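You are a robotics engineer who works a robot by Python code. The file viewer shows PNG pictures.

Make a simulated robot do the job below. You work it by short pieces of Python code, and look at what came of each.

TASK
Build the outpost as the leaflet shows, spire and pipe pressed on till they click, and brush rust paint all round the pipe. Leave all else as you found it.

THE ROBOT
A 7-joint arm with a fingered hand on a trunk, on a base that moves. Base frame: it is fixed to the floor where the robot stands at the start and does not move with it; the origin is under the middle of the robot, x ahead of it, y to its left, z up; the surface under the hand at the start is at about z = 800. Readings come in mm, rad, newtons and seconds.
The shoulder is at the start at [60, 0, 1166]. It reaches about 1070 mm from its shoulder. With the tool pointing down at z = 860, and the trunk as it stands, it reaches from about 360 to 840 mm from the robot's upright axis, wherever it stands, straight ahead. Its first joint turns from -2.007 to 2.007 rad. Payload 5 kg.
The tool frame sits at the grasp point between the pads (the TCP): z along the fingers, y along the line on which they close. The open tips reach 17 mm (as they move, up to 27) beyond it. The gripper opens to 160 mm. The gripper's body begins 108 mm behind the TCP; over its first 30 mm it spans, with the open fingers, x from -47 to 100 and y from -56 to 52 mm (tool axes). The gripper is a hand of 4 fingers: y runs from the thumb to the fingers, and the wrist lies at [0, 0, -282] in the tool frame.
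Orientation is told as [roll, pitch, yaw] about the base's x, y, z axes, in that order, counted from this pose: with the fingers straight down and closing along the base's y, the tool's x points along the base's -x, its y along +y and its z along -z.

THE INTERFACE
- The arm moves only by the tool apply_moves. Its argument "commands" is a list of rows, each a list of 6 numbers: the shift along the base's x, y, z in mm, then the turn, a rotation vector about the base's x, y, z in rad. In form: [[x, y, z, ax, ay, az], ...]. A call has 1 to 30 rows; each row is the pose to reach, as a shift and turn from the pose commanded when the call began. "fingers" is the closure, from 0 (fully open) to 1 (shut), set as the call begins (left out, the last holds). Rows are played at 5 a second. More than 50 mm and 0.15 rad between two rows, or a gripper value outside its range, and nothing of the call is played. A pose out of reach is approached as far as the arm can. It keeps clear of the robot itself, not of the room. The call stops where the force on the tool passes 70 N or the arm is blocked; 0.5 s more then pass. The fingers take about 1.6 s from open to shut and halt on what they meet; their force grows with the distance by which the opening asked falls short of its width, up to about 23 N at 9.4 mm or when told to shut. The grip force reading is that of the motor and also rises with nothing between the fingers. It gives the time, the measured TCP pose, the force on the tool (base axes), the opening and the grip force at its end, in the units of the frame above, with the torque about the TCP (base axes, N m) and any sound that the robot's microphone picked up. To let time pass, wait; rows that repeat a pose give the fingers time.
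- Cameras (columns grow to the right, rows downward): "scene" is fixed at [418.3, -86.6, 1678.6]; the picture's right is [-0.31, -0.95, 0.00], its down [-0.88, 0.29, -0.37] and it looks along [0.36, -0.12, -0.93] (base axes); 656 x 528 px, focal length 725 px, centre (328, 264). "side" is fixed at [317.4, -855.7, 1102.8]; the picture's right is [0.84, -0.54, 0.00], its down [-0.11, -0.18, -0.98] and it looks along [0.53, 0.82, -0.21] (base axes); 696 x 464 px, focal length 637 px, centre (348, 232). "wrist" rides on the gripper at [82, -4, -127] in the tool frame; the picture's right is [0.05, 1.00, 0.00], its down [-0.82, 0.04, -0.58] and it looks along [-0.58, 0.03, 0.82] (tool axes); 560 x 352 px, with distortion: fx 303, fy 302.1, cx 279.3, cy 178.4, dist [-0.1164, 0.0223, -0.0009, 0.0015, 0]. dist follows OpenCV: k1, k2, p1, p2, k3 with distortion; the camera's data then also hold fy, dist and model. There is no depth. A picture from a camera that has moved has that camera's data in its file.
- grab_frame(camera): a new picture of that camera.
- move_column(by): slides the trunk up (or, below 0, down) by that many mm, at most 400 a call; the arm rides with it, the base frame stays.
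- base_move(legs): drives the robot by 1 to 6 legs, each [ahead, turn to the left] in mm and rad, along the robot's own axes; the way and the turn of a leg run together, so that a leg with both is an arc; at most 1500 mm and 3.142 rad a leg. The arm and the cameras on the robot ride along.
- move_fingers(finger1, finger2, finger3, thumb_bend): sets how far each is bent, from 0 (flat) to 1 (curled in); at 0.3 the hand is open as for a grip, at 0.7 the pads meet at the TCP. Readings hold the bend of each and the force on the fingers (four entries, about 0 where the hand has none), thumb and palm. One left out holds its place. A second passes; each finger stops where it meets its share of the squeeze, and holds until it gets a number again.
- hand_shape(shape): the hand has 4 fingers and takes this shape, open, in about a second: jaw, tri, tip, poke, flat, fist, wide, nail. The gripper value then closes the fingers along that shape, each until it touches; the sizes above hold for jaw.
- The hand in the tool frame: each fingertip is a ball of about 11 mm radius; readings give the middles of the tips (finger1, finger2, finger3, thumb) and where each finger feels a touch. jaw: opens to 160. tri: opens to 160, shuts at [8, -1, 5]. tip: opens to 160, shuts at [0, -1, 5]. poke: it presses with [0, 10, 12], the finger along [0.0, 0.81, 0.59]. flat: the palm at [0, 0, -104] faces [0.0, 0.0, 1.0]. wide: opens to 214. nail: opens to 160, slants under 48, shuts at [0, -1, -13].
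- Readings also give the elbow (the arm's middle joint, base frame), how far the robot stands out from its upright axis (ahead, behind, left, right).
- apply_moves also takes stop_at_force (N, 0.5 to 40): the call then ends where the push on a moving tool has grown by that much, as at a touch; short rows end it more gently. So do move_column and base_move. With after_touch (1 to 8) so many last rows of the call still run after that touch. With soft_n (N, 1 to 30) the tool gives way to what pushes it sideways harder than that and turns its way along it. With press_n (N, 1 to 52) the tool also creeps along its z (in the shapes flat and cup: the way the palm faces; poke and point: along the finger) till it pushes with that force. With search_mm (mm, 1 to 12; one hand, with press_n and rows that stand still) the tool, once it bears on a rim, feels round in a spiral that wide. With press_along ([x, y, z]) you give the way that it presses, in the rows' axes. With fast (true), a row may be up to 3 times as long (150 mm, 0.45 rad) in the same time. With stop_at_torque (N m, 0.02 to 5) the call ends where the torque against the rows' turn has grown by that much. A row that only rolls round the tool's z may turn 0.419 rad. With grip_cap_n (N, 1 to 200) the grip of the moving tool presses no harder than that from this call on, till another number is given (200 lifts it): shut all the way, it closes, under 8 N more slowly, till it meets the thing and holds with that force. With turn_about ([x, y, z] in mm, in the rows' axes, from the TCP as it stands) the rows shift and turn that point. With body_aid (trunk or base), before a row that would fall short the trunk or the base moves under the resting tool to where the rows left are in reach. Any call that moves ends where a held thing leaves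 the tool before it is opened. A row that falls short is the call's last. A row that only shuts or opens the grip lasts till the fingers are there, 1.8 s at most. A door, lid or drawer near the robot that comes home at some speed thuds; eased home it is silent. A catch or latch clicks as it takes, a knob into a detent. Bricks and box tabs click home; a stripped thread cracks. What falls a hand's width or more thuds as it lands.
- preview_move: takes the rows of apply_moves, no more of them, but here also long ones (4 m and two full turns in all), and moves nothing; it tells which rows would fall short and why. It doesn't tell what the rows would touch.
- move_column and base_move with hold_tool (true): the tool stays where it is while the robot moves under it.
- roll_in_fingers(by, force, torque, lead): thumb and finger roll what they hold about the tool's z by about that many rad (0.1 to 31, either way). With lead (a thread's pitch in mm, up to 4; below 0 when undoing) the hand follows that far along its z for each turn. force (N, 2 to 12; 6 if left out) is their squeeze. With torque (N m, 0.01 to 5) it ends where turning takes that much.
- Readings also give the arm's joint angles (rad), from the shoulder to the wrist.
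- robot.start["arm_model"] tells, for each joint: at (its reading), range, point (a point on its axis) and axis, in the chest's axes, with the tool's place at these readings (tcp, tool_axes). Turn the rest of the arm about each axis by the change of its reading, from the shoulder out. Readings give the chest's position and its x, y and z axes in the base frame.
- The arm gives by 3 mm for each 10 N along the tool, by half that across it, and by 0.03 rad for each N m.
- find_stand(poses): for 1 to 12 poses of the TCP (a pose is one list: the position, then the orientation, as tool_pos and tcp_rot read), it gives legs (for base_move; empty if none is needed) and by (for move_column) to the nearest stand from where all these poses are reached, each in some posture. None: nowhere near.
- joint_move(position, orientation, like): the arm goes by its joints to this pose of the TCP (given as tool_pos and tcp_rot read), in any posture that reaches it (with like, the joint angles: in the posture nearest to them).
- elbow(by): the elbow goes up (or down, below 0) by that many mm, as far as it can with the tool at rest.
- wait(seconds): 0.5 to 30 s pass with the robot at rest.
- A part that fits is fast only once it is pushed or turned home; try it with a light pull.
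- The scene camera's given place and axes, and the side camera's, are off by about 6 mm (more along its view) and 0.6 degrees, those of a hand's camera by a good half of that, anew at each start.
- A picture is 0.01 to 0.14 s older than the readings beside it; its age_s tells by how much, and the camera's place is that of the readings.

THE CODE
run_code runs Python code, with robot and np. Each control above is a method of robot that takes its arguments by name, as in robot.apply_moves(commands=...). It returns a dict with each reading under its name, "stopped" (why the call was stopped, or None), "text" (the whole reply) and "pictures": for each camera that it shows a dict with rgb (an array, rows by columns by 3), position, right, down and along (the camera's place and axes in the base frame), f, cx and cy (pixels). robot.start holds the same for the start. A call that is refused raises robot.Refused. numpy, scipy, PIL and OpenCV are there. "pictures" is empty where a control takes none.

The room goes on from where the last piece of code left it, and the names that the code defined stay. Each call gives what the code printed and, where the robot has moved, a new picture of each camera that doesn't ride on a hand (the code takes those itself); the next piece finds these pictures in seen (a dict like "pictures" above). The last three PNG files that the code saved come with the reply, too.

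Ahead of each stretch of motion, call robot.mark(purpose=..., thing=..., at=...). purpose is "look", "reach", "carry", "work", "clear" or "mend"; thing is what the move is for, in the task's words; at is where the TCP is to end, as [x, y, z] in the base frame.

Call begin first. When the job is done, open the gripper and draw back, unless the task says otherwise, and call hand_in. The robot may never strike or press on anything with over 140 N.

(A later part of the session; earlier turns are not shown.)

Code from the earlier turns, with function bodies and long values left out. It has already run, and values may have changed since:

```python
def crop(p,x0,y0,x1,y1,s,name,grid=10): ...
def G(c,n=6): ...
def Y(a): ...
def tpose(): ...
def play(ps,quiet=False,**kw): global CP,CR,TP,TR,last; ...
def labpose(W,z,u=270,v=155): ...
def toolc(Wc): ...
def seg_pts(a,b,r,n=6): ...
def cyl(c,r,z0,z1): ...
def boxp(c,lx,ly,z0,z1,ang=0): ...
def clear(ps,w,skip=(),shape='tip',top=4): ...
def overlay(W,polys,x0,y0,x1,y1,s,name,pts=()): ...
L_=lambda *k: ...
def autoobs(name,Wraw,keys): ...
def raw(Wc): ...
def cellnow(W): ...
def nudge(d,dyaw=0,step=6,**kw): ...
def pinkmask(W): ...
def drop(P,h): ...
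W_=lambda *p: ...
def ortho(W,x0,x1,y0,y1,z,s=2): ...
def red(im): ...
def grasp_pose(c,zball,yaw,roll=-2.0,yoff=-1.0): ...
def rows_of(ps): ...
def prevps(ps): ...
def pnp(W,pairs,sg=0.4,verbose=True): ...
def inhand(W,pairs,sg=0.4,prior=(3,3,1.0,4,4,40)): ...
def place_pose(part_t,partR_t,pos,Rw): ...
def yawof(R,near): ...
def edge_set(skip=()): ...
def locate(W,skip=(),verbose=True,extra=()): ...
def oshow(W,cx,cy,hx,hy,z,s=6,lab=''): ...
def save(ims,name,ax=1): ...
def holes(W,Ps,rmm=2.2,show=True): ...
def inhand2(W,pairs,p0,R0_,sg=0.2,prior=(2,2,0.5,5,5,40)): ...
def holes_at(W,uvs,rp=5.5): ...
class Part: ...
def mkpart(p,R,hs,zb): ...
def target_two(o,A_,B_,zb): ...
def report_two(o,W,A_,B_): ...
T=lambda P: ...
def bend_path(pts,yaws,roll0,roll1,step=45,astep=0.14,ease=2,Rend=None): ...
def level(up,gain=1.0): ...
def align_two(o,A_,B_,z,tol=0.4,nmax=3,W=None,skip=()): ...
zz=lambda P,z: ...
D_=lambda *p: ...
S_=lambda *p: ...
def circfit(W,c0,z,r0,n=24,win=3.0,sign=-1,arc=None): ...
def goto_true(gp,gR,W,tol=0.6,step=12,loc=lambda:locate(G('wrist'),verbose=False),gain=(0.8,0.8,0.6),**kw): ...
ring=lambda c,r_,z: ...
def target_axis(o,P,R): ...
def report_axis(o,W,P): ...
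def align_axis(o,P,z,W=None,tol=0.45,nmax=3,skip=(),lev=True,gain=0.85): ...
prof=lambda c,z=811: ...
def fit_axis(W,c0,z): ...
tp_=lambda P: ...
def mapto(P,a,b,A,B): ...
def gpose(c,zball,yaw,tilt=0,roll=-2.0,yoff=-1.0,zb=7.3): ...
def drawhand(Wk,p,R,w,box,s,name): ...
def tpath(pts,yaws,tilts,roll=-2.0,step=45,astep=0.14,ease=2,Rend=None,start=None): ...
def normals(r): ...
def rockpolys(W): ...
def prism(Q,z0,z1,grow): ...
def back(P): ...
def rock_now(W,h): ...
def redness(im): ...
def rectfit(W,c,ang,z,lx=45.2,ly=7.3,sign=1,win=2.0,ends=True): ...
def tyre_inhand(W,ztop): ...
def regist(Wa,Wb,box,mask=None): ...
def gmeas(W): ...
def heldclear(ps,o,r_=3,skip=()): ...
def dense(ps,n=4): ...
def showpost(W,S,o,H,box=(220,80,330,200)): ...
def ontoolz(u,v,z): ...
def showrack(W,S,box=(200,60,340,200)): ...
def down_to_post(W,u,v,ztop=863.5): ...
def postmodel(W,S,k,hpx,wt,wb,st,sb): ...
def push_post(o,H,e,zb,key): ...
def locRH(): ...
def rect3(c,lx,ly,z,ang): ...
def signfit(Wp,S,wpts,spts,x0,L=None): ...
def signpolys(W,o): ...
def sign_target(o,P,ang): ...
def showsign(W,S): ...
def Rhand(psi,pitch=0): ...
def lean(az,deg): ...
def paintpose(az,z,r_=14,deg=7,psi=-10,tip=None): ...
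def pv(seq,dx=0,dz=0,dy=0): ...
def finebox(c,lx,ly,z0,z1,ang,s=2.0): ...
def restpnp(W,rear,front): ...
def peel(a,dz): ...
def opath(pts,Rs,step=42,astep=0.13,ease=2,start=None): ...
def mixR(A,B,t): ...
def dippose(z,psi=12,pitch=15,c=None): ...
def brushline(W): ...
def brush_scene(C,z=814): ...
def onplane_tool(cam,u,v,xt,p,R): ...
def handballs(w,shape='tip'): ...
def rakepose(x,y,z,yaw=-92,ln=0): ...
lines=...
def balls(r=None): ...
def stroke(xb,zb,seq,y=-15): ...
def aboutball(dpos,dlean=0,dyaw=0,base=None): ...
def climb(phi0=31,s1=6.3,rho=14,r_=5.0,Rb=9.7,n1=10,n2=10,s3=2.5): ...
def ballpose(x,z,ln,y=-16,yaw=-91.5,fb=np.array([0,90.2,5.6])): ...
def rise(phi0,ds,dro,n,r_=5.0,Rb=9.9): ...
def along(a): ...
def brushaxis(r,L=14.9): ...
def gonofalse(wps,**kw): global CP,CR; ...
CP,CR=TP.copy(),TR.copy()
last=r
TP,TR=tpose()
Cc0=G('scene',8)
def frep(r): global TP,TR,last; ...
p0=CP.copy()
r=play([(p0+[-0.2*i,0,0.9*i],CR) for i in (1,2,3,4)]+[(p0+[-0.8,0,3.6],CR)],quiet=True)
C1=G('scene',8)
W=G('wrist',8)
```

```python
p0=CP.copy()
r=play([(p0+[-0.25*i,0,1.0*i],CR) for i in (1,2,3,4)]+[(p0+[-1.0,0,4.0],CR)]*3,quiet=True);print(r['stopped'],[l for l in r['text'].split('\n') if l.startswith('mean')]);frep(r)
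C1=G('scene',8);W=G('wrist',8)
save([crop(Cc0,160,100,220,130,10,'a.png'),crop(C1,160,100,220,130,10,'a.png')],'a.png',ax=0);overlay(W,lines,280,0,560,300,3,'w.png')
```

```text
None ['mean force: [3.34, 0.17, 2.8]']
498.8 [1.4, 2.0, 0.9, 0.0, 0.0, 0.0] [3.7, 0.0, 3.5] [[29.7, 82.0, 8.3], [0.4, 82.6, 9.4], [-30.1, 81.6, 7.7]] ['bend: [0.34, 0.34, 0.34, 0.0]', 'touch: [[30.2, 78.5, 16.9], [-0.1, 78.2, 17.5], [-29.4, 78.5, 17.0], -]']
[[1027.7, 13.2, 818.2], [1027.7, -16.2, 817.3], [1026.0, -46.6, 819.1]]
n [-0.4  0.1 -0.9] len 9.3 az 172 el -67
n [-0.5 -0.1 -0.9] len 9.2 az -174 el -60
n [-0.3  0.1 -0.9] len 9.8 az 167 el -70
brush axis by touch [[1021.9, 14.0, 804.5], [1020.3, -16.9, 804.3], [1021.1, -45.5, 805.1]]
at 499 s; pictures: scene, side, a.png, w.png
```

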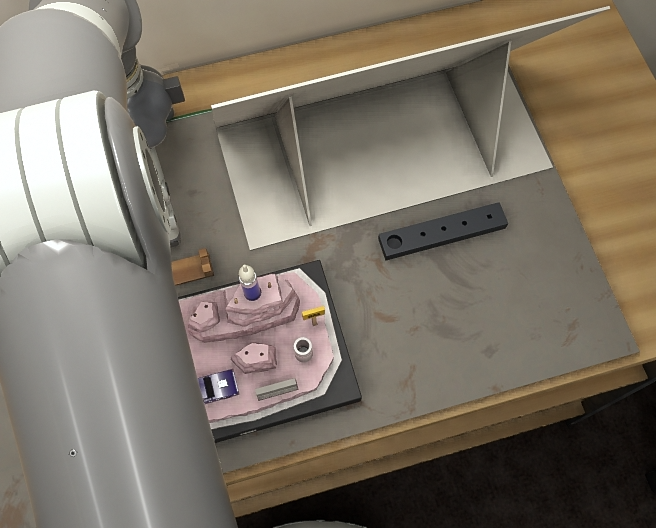

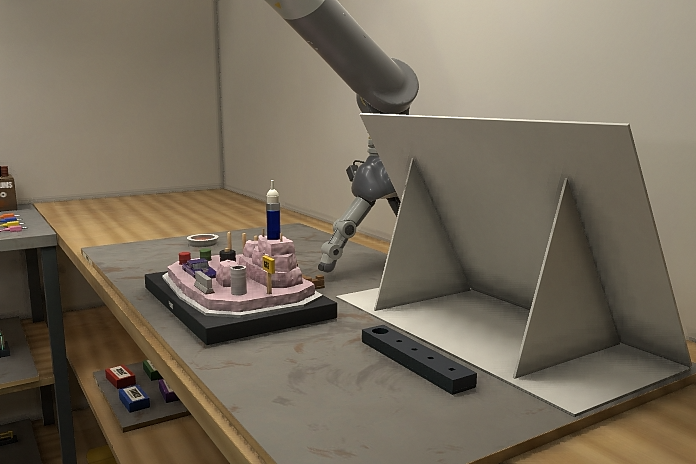

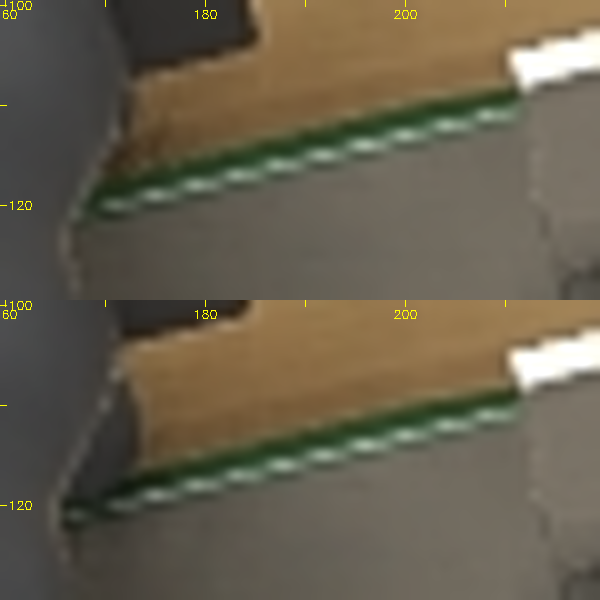

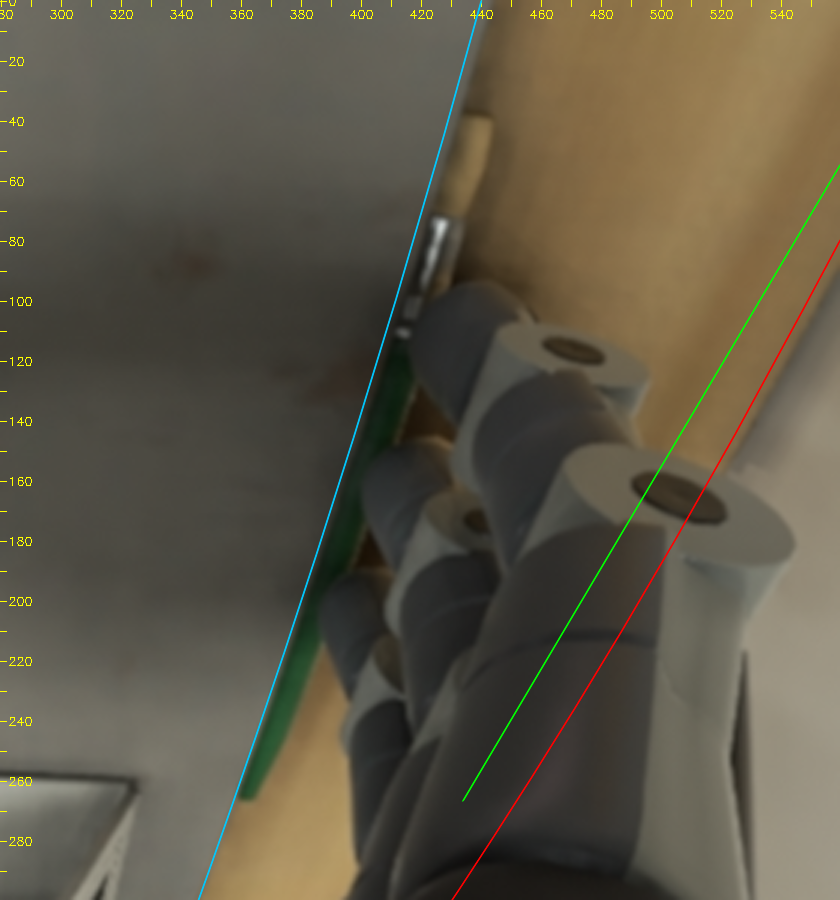

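```python
r=robot.move_fingers(finger1=0.28,finger2=0.28,finger3=0.28);last=r;TP,TR=tpose();print(r['fingertips'],r['finger forces'])
r=gonofalse([ballpose(1038.0,812.8,1.6,fb=np.array([0,92.5,4.7]))],step=4,astep=0.07);print(balls())
```

```text
[[29.4, 89.9, 6.3], [-0.2, 88.9, 8.7], [-29.7, 89.8, 7.3], [0.5, -110.7, -6.5]] [0.0, 0.4, 0.0, 0.0, 0.0, 0.0]
t 501.0 true [945.  -13.4 819.2] err [-0.7  0.2 -0.9] [-6. -2.  2.] F [0.4, 0.0, 0.2] w 192.6 grip 0.6 ff [0.2, 0.1, 0.0, 0.0, 0.0, 0.0] 
[[1038.7   13.6  810.7]
 [1038.   -15.5  812.2]
 [1037.1  -45.1  811.1]
 [ 834.   -10.4  831.6]]
at 501 s; pictures: scene, side
```

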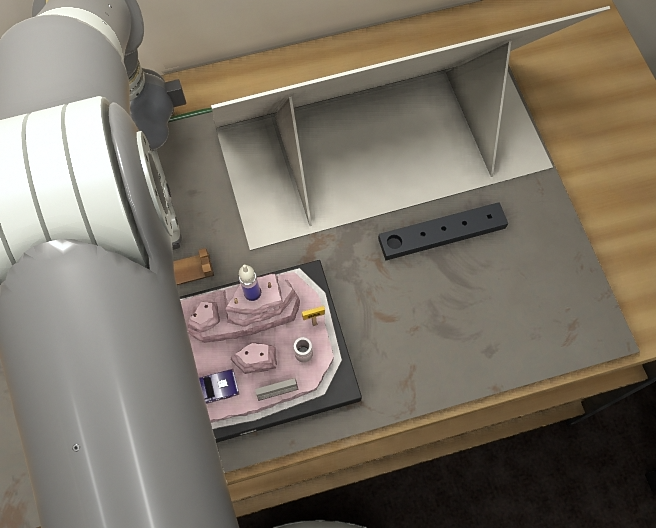

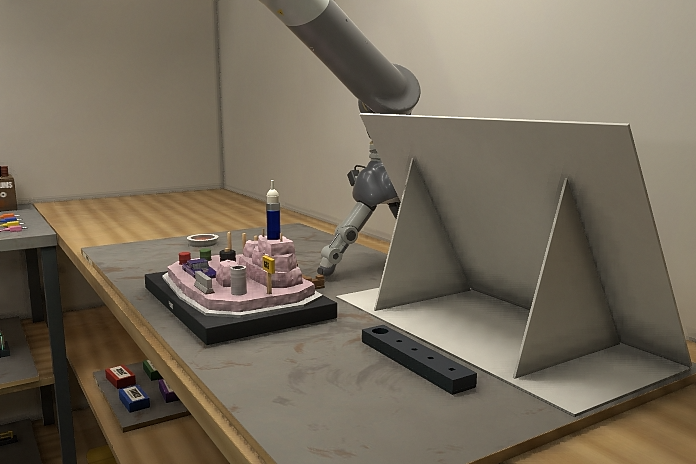

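```python
r=gonofalse([(CP+[0,0,2.0],CR)],step=4);print(balls())
frep(robot.move_fingers(finger1=0.72,finger2=0.72,finger3=0.72))
```

```text
t 501.5 true [946.3 -14.3 820.3] err [ 0.6 -0.7 -1.8] [-4. -4.  2.] F [-0.4, 0.5, 0.1] w 192.7 grip 0.0 ff [0.1, 0.0, 0.1, 0.1, 0.1, 0.1] 
[[1040.    12.8  812. ]
 [1039.4  -16.1  811.9]
 [1038.4  -46.   812.3]
 [ 835.3  -11.3  832.5]]
502.5 [2.2, 2.1, 2.3, 0.0, 0.0, 0.0] [6.1, -1.5, 3.0] [[29.7, 84.7, 9.1], [-0.2, 84.0, 8.6], [-30.2, 85.5, 9.1]] ['bend: [0.32, 0.32, 0.33, 0.0]', 'touch: [[29.9, 77.3, 12.3], [0.5, 77.2, 11.7], [-29.5, 76.0, 13.5], -]']
[[1033.7, 12.9, 811.5], [1032.3, -16.9, 812.2], [1033.0, -47.0, 811.8]]
n [-0.9  0.1 -0.4] len 8.1 az 177 el -22
n [-0.9  0.1 -0.4] len 7.5 az 173 el -23
n [-0.9  0.1 -0.4] len 10.5 az 175 el -24
brush axis by touch [[1019.9, 13.6, 805.9], [1018.7, -15.2, 806.3], [1019.4, -45.7, 805.8]]
at 503 s; pictures: scene, side
```

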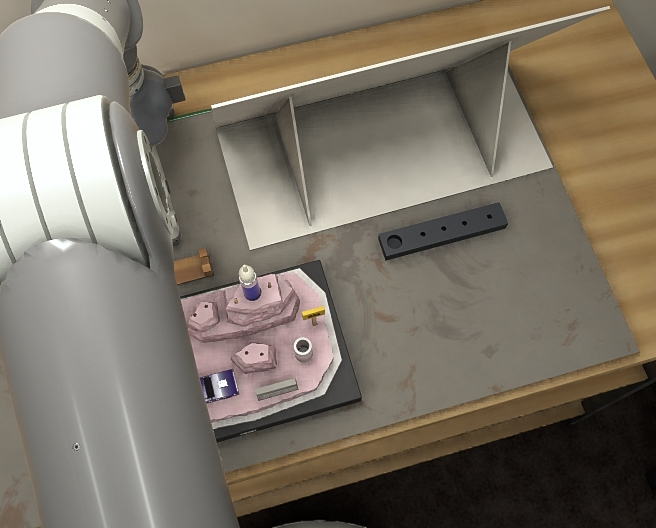

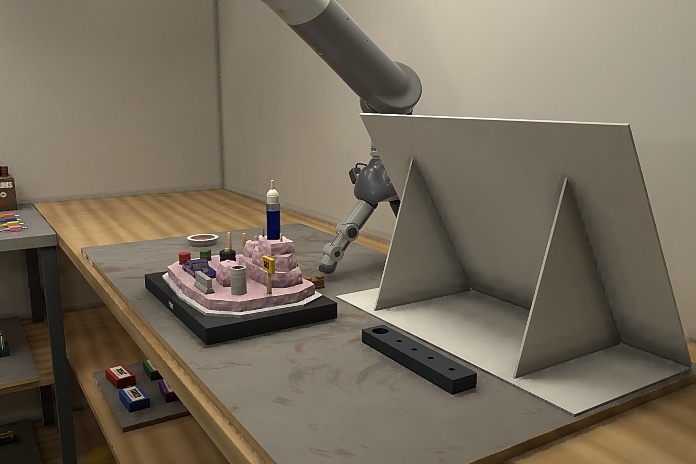

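```python
Cc0=G('scene',8);p0=CP.copy();n=14
r=play([(p0+[16*i/n,0,4.6*i/n],CR) for i in range(1,n+1)],quiet=True);print(r['stopped']);frep(r)
C1=G('scene',8);W=G('wrist',8)
save([crop(Cc0,160,100,220,130,10,'a.png'),crop(C1,160,100,220,130,10,'a.png')],'a.png',ax=0);overlay(W,lines,280,0,560,300,3,'w.png')
```

```text
stopped in row 11: the held thing left the tool; the commanded pose is now the measured one
505.0 [0.8, 0.8, 1.9, 0.1, 0.0, 0.0] [4.1, -0.8, 0.9] [[30.5, 78.7, 11.1], [-0.1, 77.3, 11.3], [-30.2, 77.0, 10.5]] ['bend: [0.36, 0.35, 0.36, 0.28]', 'touch: [[30.3, 69.6, 15.3], [0.5, 71.3, 16.5], [-30.1, 69.0, 13.5], -]']
[[1034.2, 15.2, 811.3], [1032.1, -15.4, 811.2], [1031.2, -45.4, 812.2]]
n [-0.9 -0.  -0.4] len 10.0 az -180 el -23
n [-0.8  0.1 -0.6] len 8.0 az 173 el -39
n [-0.9  0.  -0.3] len 8.5 az 178 el -19
brush axis by touch [[1020.5, 15.2, 805.4], [1020.7, -14.0, 801.8], [1017.1, -45.0, 807.3]]
at 505 s; pictures: scene, side, a.png, w.png
```

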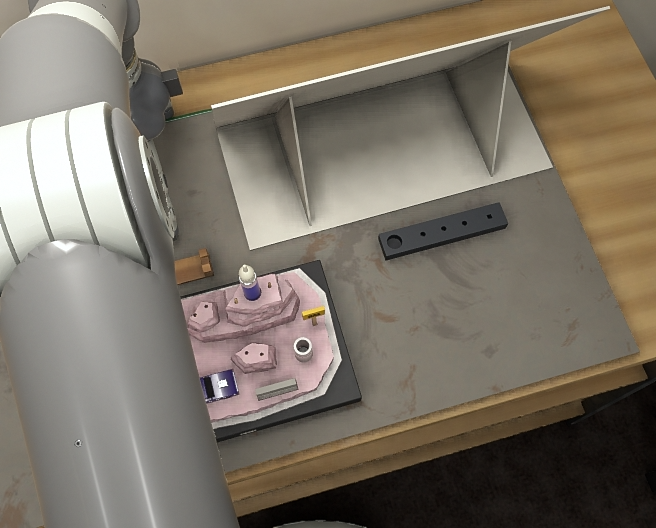

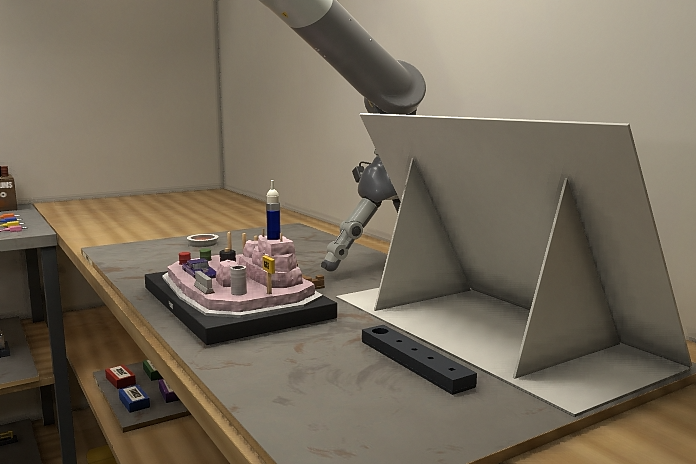

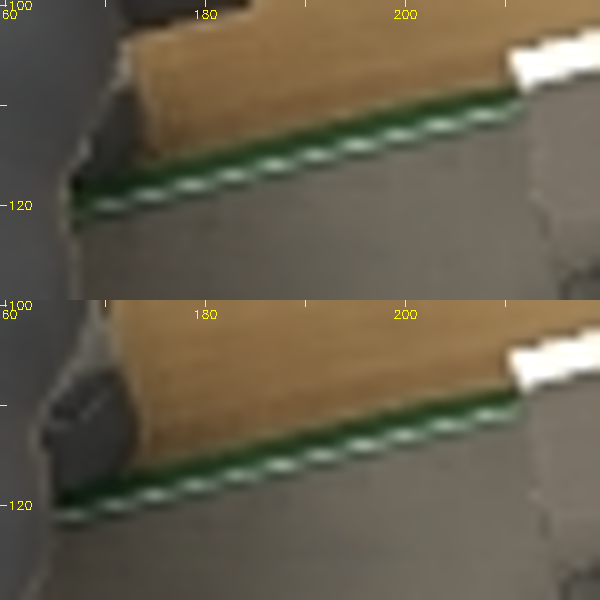

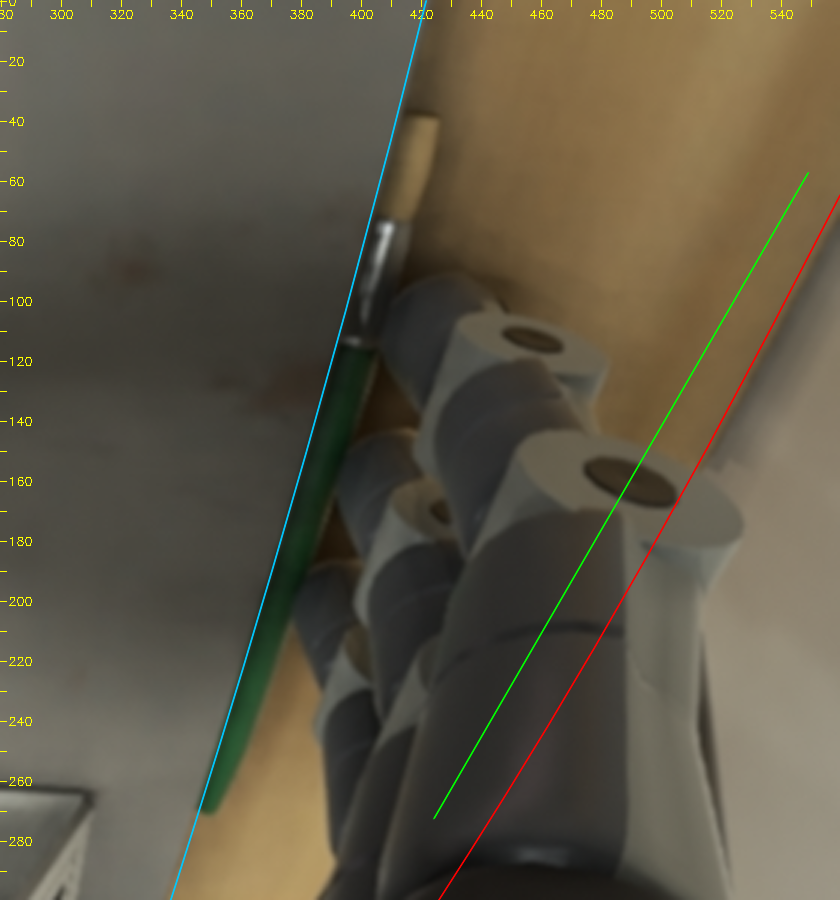

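```python
CP,CR=TP.copy(),TR.copy()
r=gonofalse([(CP+[3,0,9],CR)],step=6,quiet=True)
r=robot.move_fingers(finger1=0.3,finger2=0.3,finger3=0.3,thumb_bend=0.0);last=r;TP,TR=tpose();print(r['fingertips'])
r=gonofalse([ballpose(1029,826,1.5),ballpose(1023.5,824.5,1.5)],step=12,astep=0.07);print(balls(),r['fingertips'])
```

```text
[[29.4, 89.5, 7.4], [0.1, 88.4, 7.0], [-30.2, 91.3, 5.4], [0.0, -112.4, -9.1]]
t 509.3 true [930.8 -14.3 833.1] err [-2.7 -0.7  0.6] [-1.  4.  2.] F [-0.2, 0.2, -1.0] w 190.0 grip 0.0 ff [0.1, 0.1, 0.0, 0.0, 0.0, 0.0] 
[[1020.7   12.9  822.9]
 [1022.1  -16.9  824.9]
 [1021.1  -46.7  825. ]
 [ 819.3  -11.8  845.6]] [[29.4, 89.5, 7.4], [-0.4, 91.6, 5.4], [-30.2, 91.3, 5.4], [-0.1, -111.8, -9.1]]
at 509 s; pictures: scene, side
```

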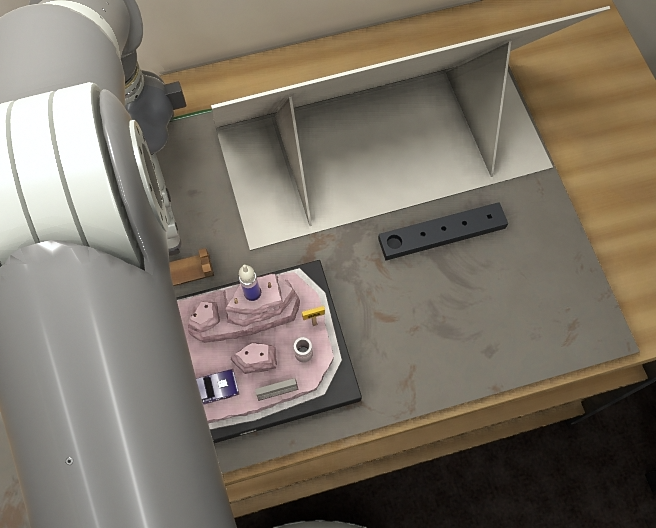

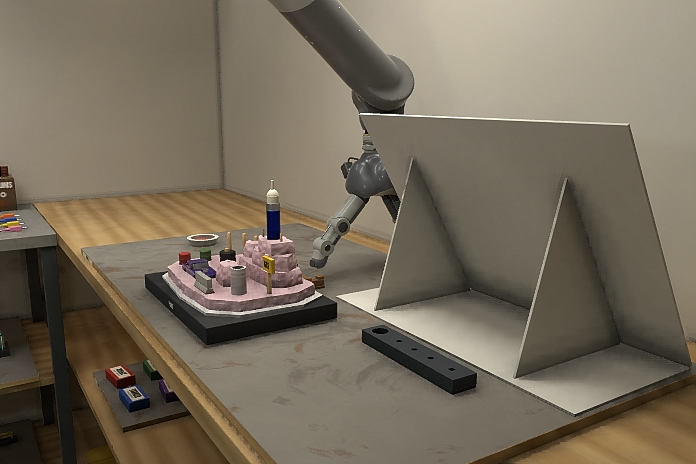

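```python
import inspect
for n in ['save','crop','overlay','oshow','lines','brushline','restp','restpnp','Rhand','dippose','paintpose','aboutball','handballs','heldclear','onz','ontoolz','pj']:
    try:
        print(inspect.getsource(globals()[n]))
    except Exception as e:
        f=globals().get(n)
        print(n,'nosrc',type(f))
S=G('scene',3);W=G('wrist',3);D=G('side',3)
from PIL import Image
Image.fromarray(S['rgb'].astype('u1')).resize((1312,1056),Image.LANCZOS).save('s.png')
Image.fromarray(W['rgb'].astype('u1')).resize((1120,704),Image.LANCZOS).save('w.png')
Image.fromarray(D['rgb'].astype('u1')).resize((1392,928),Image.LANCZOS).save('d.png')
print(brush_scene(S,805)); print(balls())
```

```text
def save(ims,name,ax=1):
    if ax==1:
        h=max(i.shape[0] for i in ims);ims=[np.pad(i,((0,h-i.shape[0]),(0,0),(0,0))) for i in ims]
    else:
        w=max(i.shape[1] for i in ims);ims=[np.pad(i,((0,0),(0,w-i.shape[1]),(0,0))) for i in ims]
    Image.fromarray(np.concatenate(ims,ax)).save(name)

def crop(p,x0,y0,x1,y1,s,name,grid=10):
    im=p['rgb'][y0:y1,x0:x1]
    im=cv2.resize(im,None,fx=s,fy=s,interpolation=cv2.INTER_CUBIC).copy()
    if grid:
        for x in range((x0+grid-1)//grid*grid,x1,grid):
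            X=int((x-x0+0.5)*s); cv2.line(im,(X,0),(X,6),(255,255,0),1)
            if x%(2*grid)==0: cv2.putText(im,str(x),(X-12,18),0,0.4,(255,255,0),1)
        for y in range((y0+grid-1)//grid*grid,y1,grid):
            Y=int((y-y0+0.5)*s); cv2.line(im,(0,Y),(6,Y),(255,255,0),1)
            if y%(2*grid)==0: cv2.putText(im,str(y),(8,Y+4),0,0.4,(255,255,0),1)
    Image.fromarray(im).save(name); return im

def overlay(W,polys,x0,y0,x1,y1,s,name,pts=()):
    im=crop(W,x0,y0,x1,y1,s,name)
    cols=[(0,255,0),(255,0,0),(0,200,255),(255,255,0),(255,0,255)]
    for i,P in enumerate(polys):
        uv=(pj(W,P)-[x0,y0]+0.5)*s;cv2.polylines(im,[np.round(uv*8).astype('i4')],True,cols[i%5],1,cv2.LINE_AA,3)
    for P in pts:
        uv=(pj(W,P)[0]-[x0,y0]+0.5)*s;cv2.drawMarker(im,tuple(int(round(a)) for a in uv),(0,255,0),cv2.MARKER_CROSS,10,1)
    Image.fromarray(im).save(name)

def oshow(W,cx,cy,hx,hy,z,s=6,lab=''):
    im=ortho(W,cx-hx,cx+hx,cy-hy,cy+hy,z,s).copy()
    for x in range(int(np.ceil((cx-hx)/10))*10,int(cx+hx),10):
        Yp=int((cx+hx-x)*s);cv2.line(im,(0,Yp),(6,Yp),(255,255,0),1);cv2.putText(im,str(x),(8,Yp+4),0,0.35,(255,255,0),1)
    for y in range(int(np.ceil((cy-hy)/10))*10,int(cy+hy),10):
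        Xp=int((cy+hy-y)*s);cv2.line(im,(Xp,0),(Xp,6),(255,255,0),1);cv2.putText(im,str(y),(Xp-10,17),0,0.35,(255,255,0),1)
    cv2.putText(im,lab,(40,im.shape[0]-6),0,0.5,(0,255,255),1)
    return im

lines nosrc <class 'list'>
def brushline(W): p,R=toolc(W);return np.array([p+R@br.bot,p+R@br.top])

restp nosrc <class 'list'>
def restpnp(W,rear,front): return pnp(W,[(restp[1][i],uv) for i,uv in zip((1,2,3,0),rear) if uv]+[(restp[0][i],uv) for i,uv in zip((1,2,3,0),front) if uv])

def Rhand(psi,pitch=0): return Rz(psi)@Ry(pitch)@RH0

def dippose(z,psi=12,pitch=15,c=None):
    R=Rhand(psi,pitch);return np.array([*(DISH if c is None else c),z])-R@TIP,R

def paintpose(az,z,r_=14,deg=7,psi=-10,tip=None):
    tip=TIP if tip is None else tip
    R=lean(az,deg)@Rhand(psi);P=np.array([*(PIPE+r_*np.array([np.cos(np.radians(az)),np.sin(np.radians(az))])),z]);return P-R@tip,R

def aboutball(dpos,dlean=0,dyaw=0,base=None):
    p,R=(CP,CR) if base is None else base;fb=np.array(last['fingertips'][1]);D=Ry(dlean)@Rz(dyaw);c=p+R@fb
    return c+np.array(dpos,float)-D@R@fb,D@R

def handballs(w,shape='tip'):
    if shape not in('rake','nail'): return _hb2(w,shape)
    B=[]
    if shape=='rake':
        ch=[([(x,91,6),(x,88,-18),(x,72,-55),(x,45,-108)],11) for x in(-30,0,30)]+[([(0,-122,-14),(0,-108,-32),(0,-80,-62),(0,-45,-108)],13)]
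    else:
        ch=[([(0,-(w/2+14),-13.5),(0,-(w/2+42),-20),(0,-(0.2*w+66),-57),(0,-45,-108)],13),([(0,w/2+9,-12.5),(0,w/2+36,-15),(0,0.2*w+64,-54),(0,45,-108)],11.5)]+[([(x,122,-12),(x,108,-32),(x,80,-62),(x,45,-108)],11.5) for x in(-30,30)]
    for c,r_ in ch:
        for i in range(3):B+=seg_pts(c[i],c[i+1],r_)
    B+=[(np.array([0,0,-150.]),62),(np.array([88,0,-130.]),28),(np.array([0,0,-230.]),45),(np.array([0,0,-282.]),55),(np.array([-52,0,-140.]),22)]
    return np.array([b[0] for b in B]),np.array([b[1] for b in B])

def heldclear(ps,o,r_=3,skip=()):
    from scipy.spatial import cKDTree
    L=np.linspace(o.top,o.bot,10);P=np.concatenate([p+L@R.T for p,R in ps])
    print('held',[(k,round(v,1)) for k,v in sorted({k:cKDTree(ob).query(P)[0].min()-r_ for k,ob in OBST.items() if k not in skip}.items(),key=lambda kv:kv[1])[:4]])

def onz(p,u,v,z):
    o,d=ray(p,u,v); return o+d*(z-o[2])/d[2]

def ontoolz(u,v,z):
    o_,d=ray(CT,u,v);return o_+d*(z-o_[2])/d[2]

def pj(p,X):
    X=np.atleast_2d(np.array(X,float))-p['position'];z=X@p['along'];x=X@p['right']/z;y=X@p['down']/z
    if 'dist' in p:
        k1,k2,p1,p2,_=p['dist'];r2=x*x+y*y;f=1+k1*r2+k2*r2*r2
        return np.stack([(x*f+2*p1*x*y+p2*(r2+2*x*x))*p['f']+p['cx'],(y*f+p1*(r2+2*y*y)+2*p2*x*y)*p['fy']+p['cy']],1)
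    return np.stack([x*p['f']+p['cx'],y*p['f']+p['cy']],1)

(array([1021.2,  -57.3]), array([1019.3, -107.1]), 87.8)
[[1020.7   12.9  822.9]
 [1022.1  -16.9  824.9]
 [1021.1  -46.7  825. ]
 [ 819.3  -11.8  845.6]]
at 509 s; pictures: s.png, w.png, d.png
```

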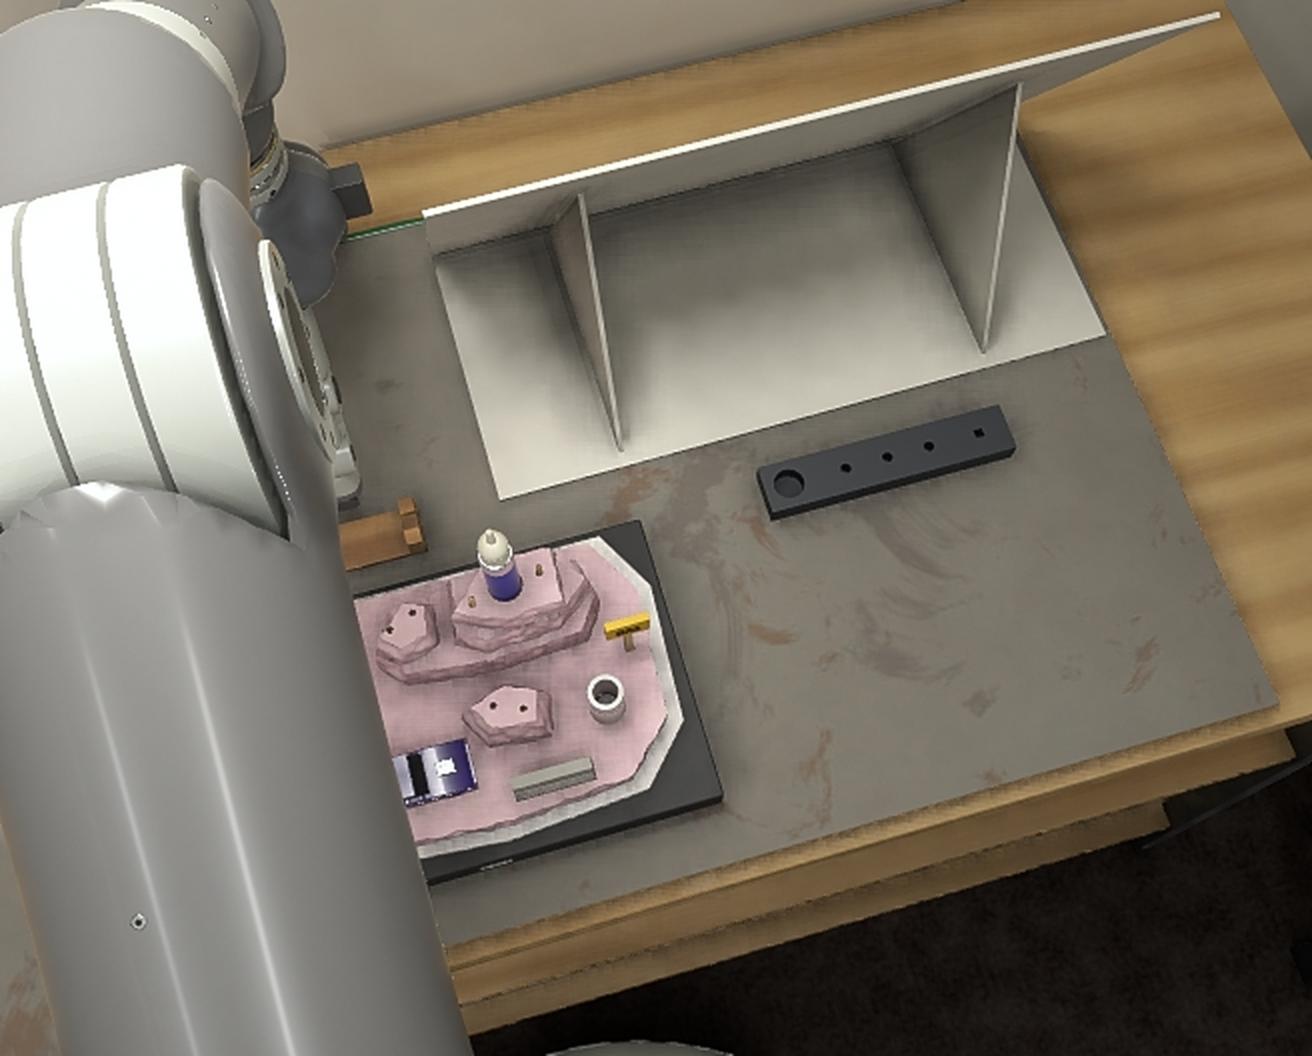

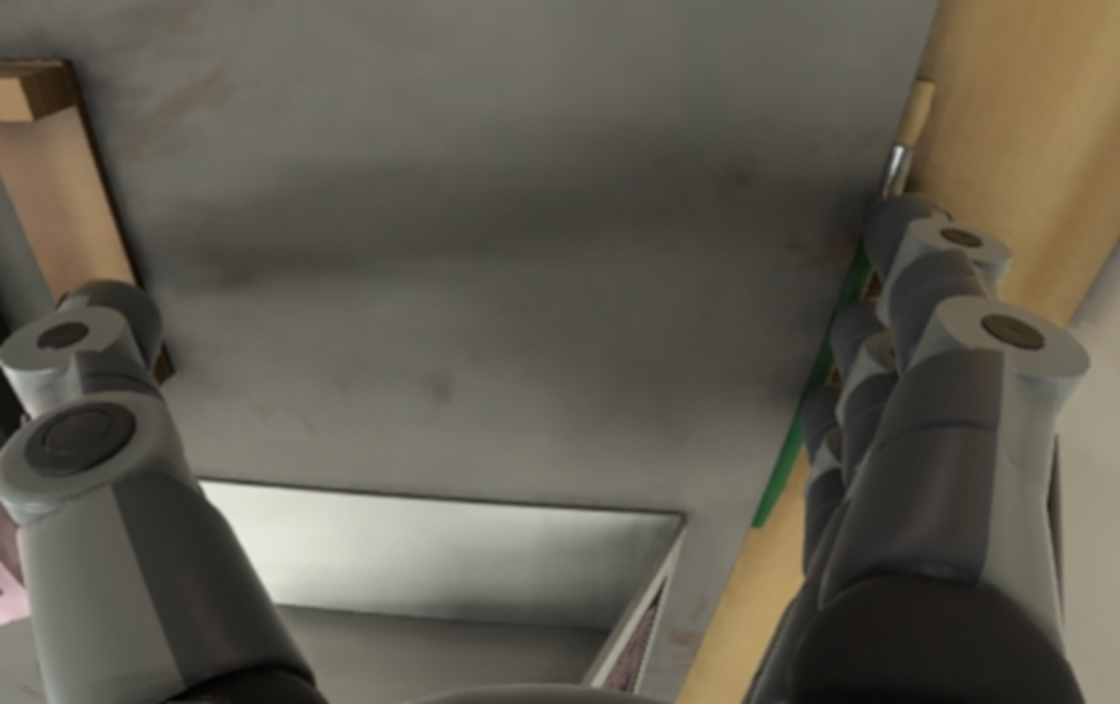

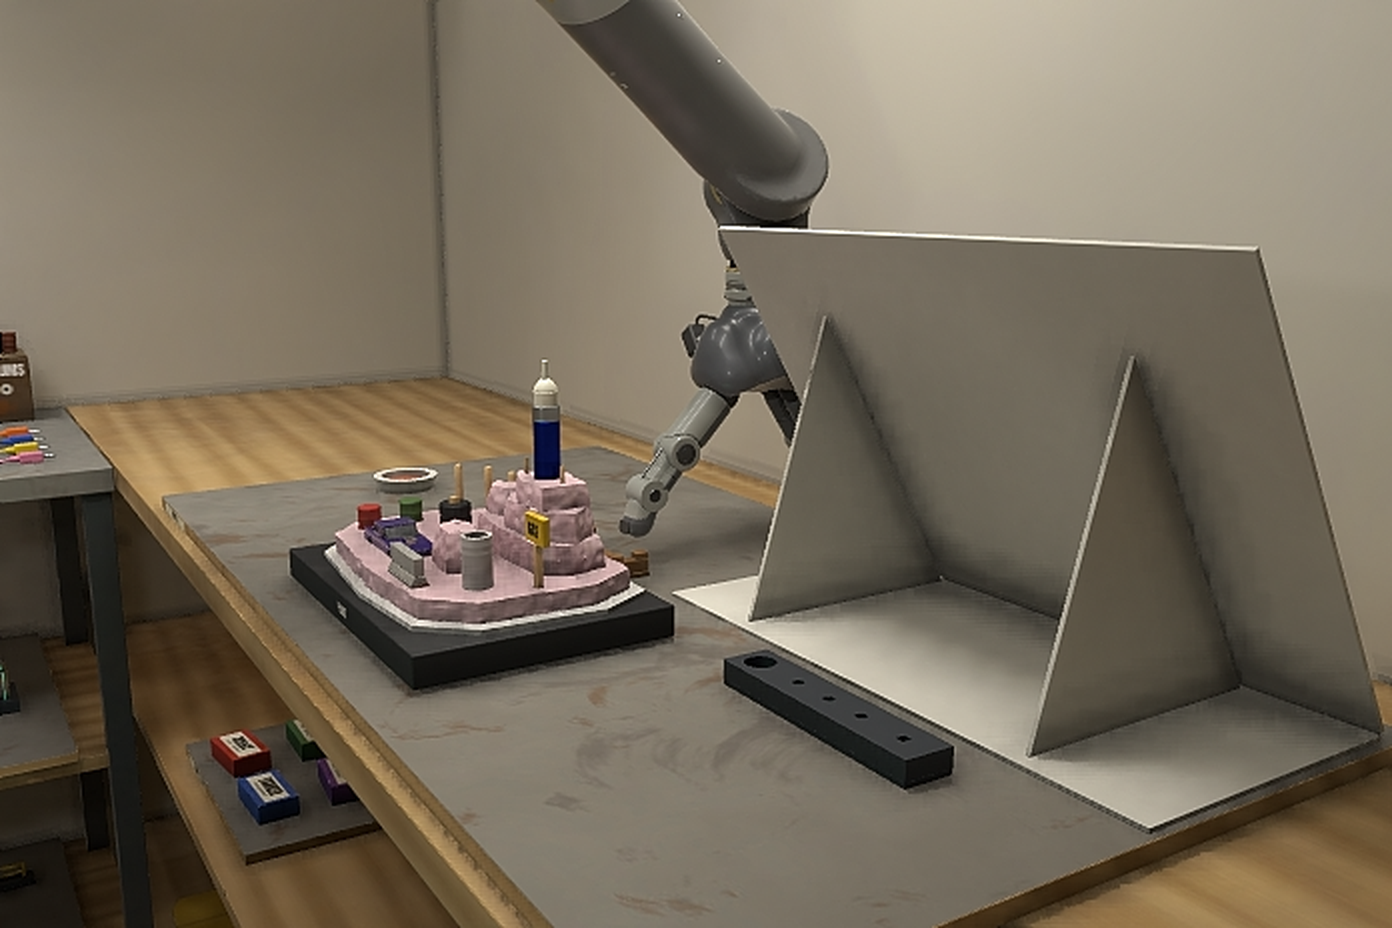

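```python
robot.mark(purpose='mend',thing='brush',at=[946,-14,832])
p0=CP.copy()
r=play([(p0+[2,0,-3],CR),(p0+[2.5,0,-7],CR),(p0+[3,0,-7.3],CR)])
frep(r)
```

```text
t 510.3 true [935.3 -15.6 826.9] err [-1.2 -2.   1.7] [  4. -13.   4.] F [0.3, 0.8, 2.9] w 190.5 grip 1.0 ff [0.9, 0.5, 1.2, 0.0, 0.0, 0.0] 
   >> touch: [[30.3, 86.4, 15.2], [0.2, 87.5, 15.6], [-30.1, 86.0, 14.8], -]
510.3 [0.9, 0.5, 1.2, 0.0, 0.0, 0.0] [0.3, 0.8, 2.9] [[29.9, 91.1, 6.4], [-0.4, 91.6, 5.4], [-30.2, 91.3, 5.4]] ['bend: [0.3, 0.3, 0.3, 0.0]', 'touch: [[30.3, 86.4, 15.2], [0.2, 87.5, 15.6], [-30.1, 86.0, 14.8], -]']
[[1026.9, 12.3, 819.4], [1026.8, -18.0, 820.3], [1025.8, -47.8, 820.2]]
n [-0.5  0.1 -0.9] len 10.0 az 174 el -61
n [-0.4  0.1 -0.9] len 11.0 az 170 el -67
n [-0.5  0.  -0.9] len 10.8 az 177 el -60
brush axis by touch [[1019.7, 13.1, 806.4], [1021.0, -17.0, 806.6], [1018.3, -47.4, 807.3]]
at 510 s; pictures: scene, side
```

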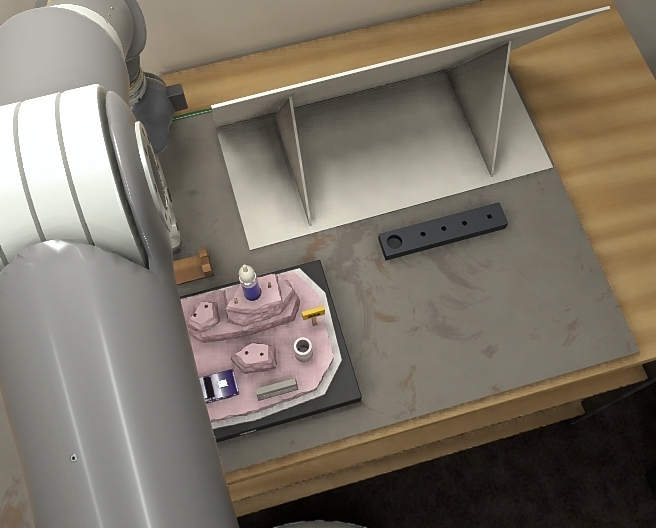

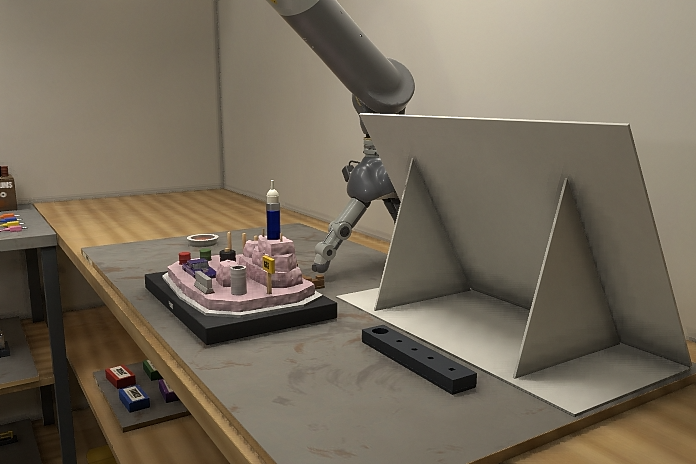

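```python
p0=CP.copy()
r=play([(p0+[-3,0,0.8],CR),(p0+[-5,0,0.8],CR)])
frep(r)
```

```text
t 511.2 true [929.9 -14.  826.3] err [-1.6 -0.3  0.3] [  6. -10.   3.] F [0.8, 0.6, 2.1] w 191.3 grip 1.7 ff [1.0, 1.5, 0.1, 0.1, 0.1, 0.0] 
   >> touch: [[30.0, 88.5, 15.7], [-0.1, 88.0, 14.1], -, -]
511.2 [1.0, 1.5, 0.1, 0.1, 0.1, 0.0] [0.8, 0.6, 2.1] [[29.9, 91.1, 6.4], [-0.4, 91.6, 5.4], [-30.7, 91.4, 4.6]] ['bend: [0.29, 0.3, 0.29, 0.0]', 'touch: [[30.0, 88.5, 15.7], [-0.1, 88.0, 14.1], -, -]']
[[1021.6, 13.8, 818.5], [1021.4, -16.5, 819.3], [1020.5, -46.8, 820.0]]
n [-0.3  0.  -1. ] len 9.7 az 175 el -73
n [-0.4  0.1 -0.9] len 9.4 az 173 el -66
brush axis by touch [[1017.3, 14.2, 804.2], [1015.5, -15.8, 805.7]]
at 511 s; pictures: scene, side
```

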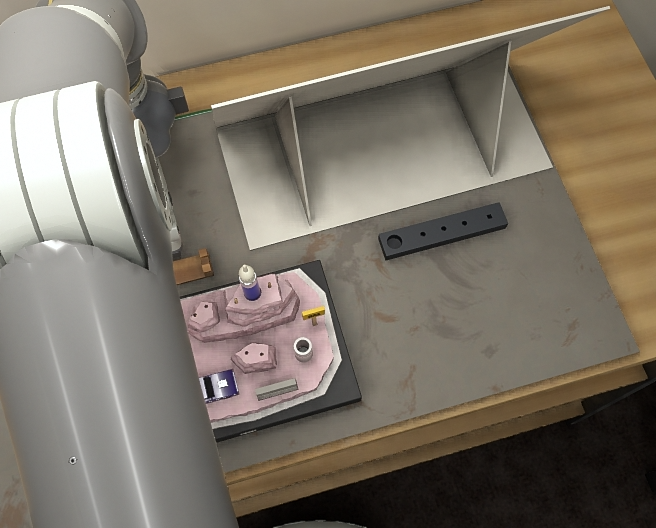

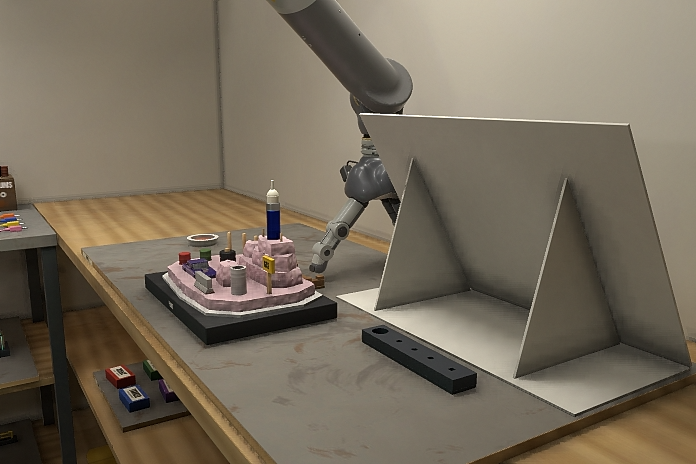

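```python
p0=CP.copy()
r=play([(p0+[3,0,-0.6],CR),(p0+[6,0,-1.0],CR),(p0+[9,0,-1.5],CR),(p0+[12,0,-2.0],CR)])
frep(r)
W=G('wrist',3);S=G('scene',3);print(brush_scene(S,805))
Image.fromarray(W['rgb'].astype('u1')).resize((1120,704),Image.LANCZOS).save('w.png')
```

```text
t 512.5 true [942.5 -14.  825.4] err [-1.  -0.4  1.4] [ -1. -10.   1.] F [0.5, -0.6, 2.0] w 190.7 grip 0.9 ff [1.4, 0.3, 0.9, 0.0, 0.1, 0.1] 
   >> touch: [[29.0, 85.8, 14.7], -, [-29.9, 85.6, 14.4], -]
512.5 [1.4, 0.3, 0.9, 0.0, 0.1, 0.1] [0.5, -0.6, 2.0] [[29.9, 89.9, 5.7], [-0.4, 91.6, 5.4], [-30.1, 90.9, 6.4]] ['bend: [0.3, 0.29, 0.3, 0.0]', 'touch: [[29.0, 85.8, 14.7], -, [-29.9, 85.6, 14.4], -]']
[[1033.0, 13.6, 818.2], [1034.0, -16.7, 818.5], [1032.5, -46.4, 817.6]]
n [-0.4 -0.1 -0.9] len 9.9 az -169 el -64
n [-0.6  0.  -0.8] len 9.6 az 177 el -56
brush axis by touch [[1026.6, 12.4, 804.8], [1024.1, -45.9, 805.3]]
(array([1023.5,  -53.3]), array([1021.2, -107.5]), 87.6)
at 512 s; pictures: scene, side, w.png
```

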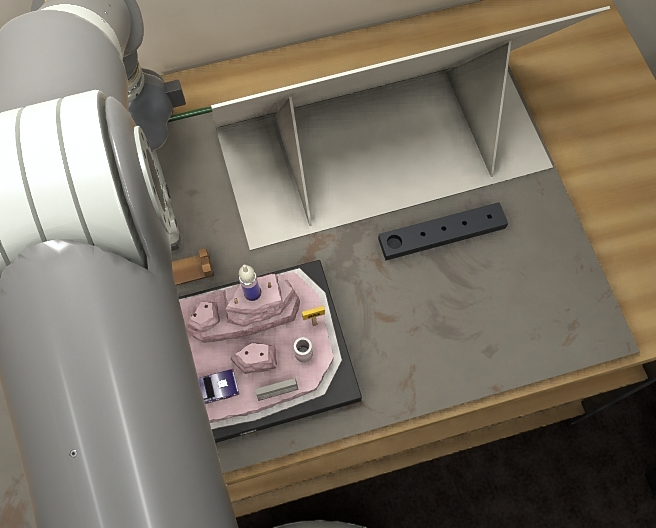

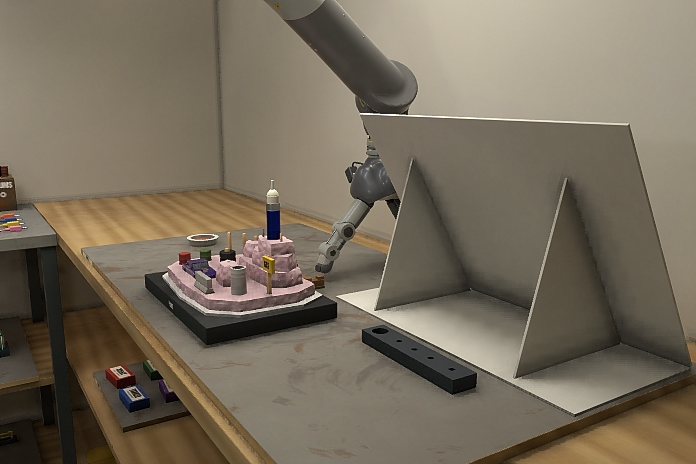

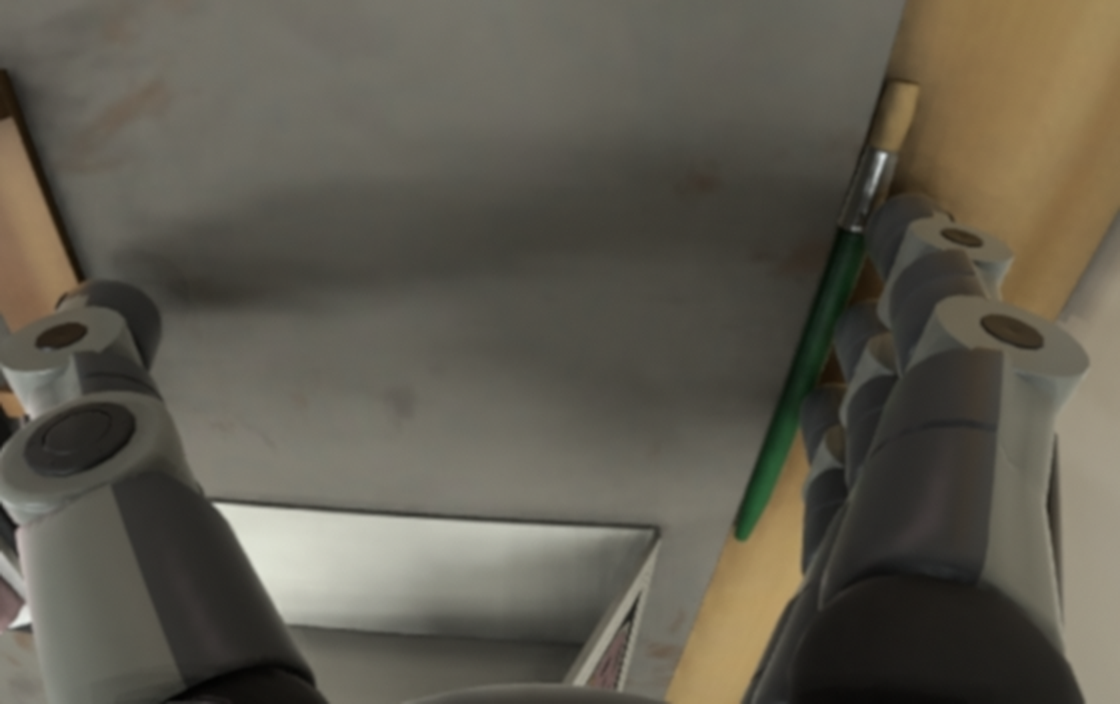

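```python
p0=CP.copy()
r=gonofalse([(p0+[0,0,3.5],CR),(p0+[-3,0,7],CR),(p0+[-10.5,0,7],CR)],step=8)
p1=p0+[-10.8,0,0]
r=play([(p1+[0,0,4],CR),(p1+[0,0,1.0],CR)])
frep(r)
```

```text
t 513.5 true [939.3 -13.1 829.8] err [ 0.   0.6 -1.1] [-1. -2.  2.] F [0.0, -0.5, -0.1] w 190.5 grip 0.1 ff [0.1, 0.0, 0.1, 0.1, 0.0, 0.0] STOP stopped in row 3: the held thing left the tool; the commanded pose is 
t 514.5 true [933.6 -13.3 829.5] err [ 0.6  0.3 -1.5] [-1. -1.  1.] F [0.1, 0.3, 0.2] w 190.6 grip 0.1 ff [0.0, 0.0, 0.1, 0.2, 0.0, 0.1] 
t 515.4 true [935.3 -14.  826.7] err [ 2.6 -0.3  1.7] [ -2. -14.   2.] F [0.9, 0.0, 4.4] w 190.9 grip 2.0 ff [2.6, 1.1, 0.1, 0.0, 0.0, 0.0] 
   >> touch: [[29.5, 87.9, 14.3], [-0.3, 87.0, 14.8], -, -]
515.4 [2.6, 1.1, 0.1, 0.0, 0.0, 0.0] [0.9, 0.0, 4.4] [[30.0, 91.6, 7.3], [-0.4, 91.6, 5.4], [-30.3, 93.4, 5.1]] ['bend: [0.3, 0.3, 0.28, 0.0]', 'touch: [[29.5, 87.9, 14.3], [-0.3, 87.0, 14.8], -, -]']
[[1027.6, 13.8, 818.2], [1026.8, -16.6, 820.2], [1027.9, -46.6, 820.5]]
n [-0.5 -0.1 -0.9] len 7.9 az -174 el -61
n [-0.5  0.  -0.9] len 10.5 az 178 el -63
brush axis by touch [[1020.4, 13.0, 805.2], [1020.1, -16.3, 806.9]]
at 515 s; pictures: scene, side
```

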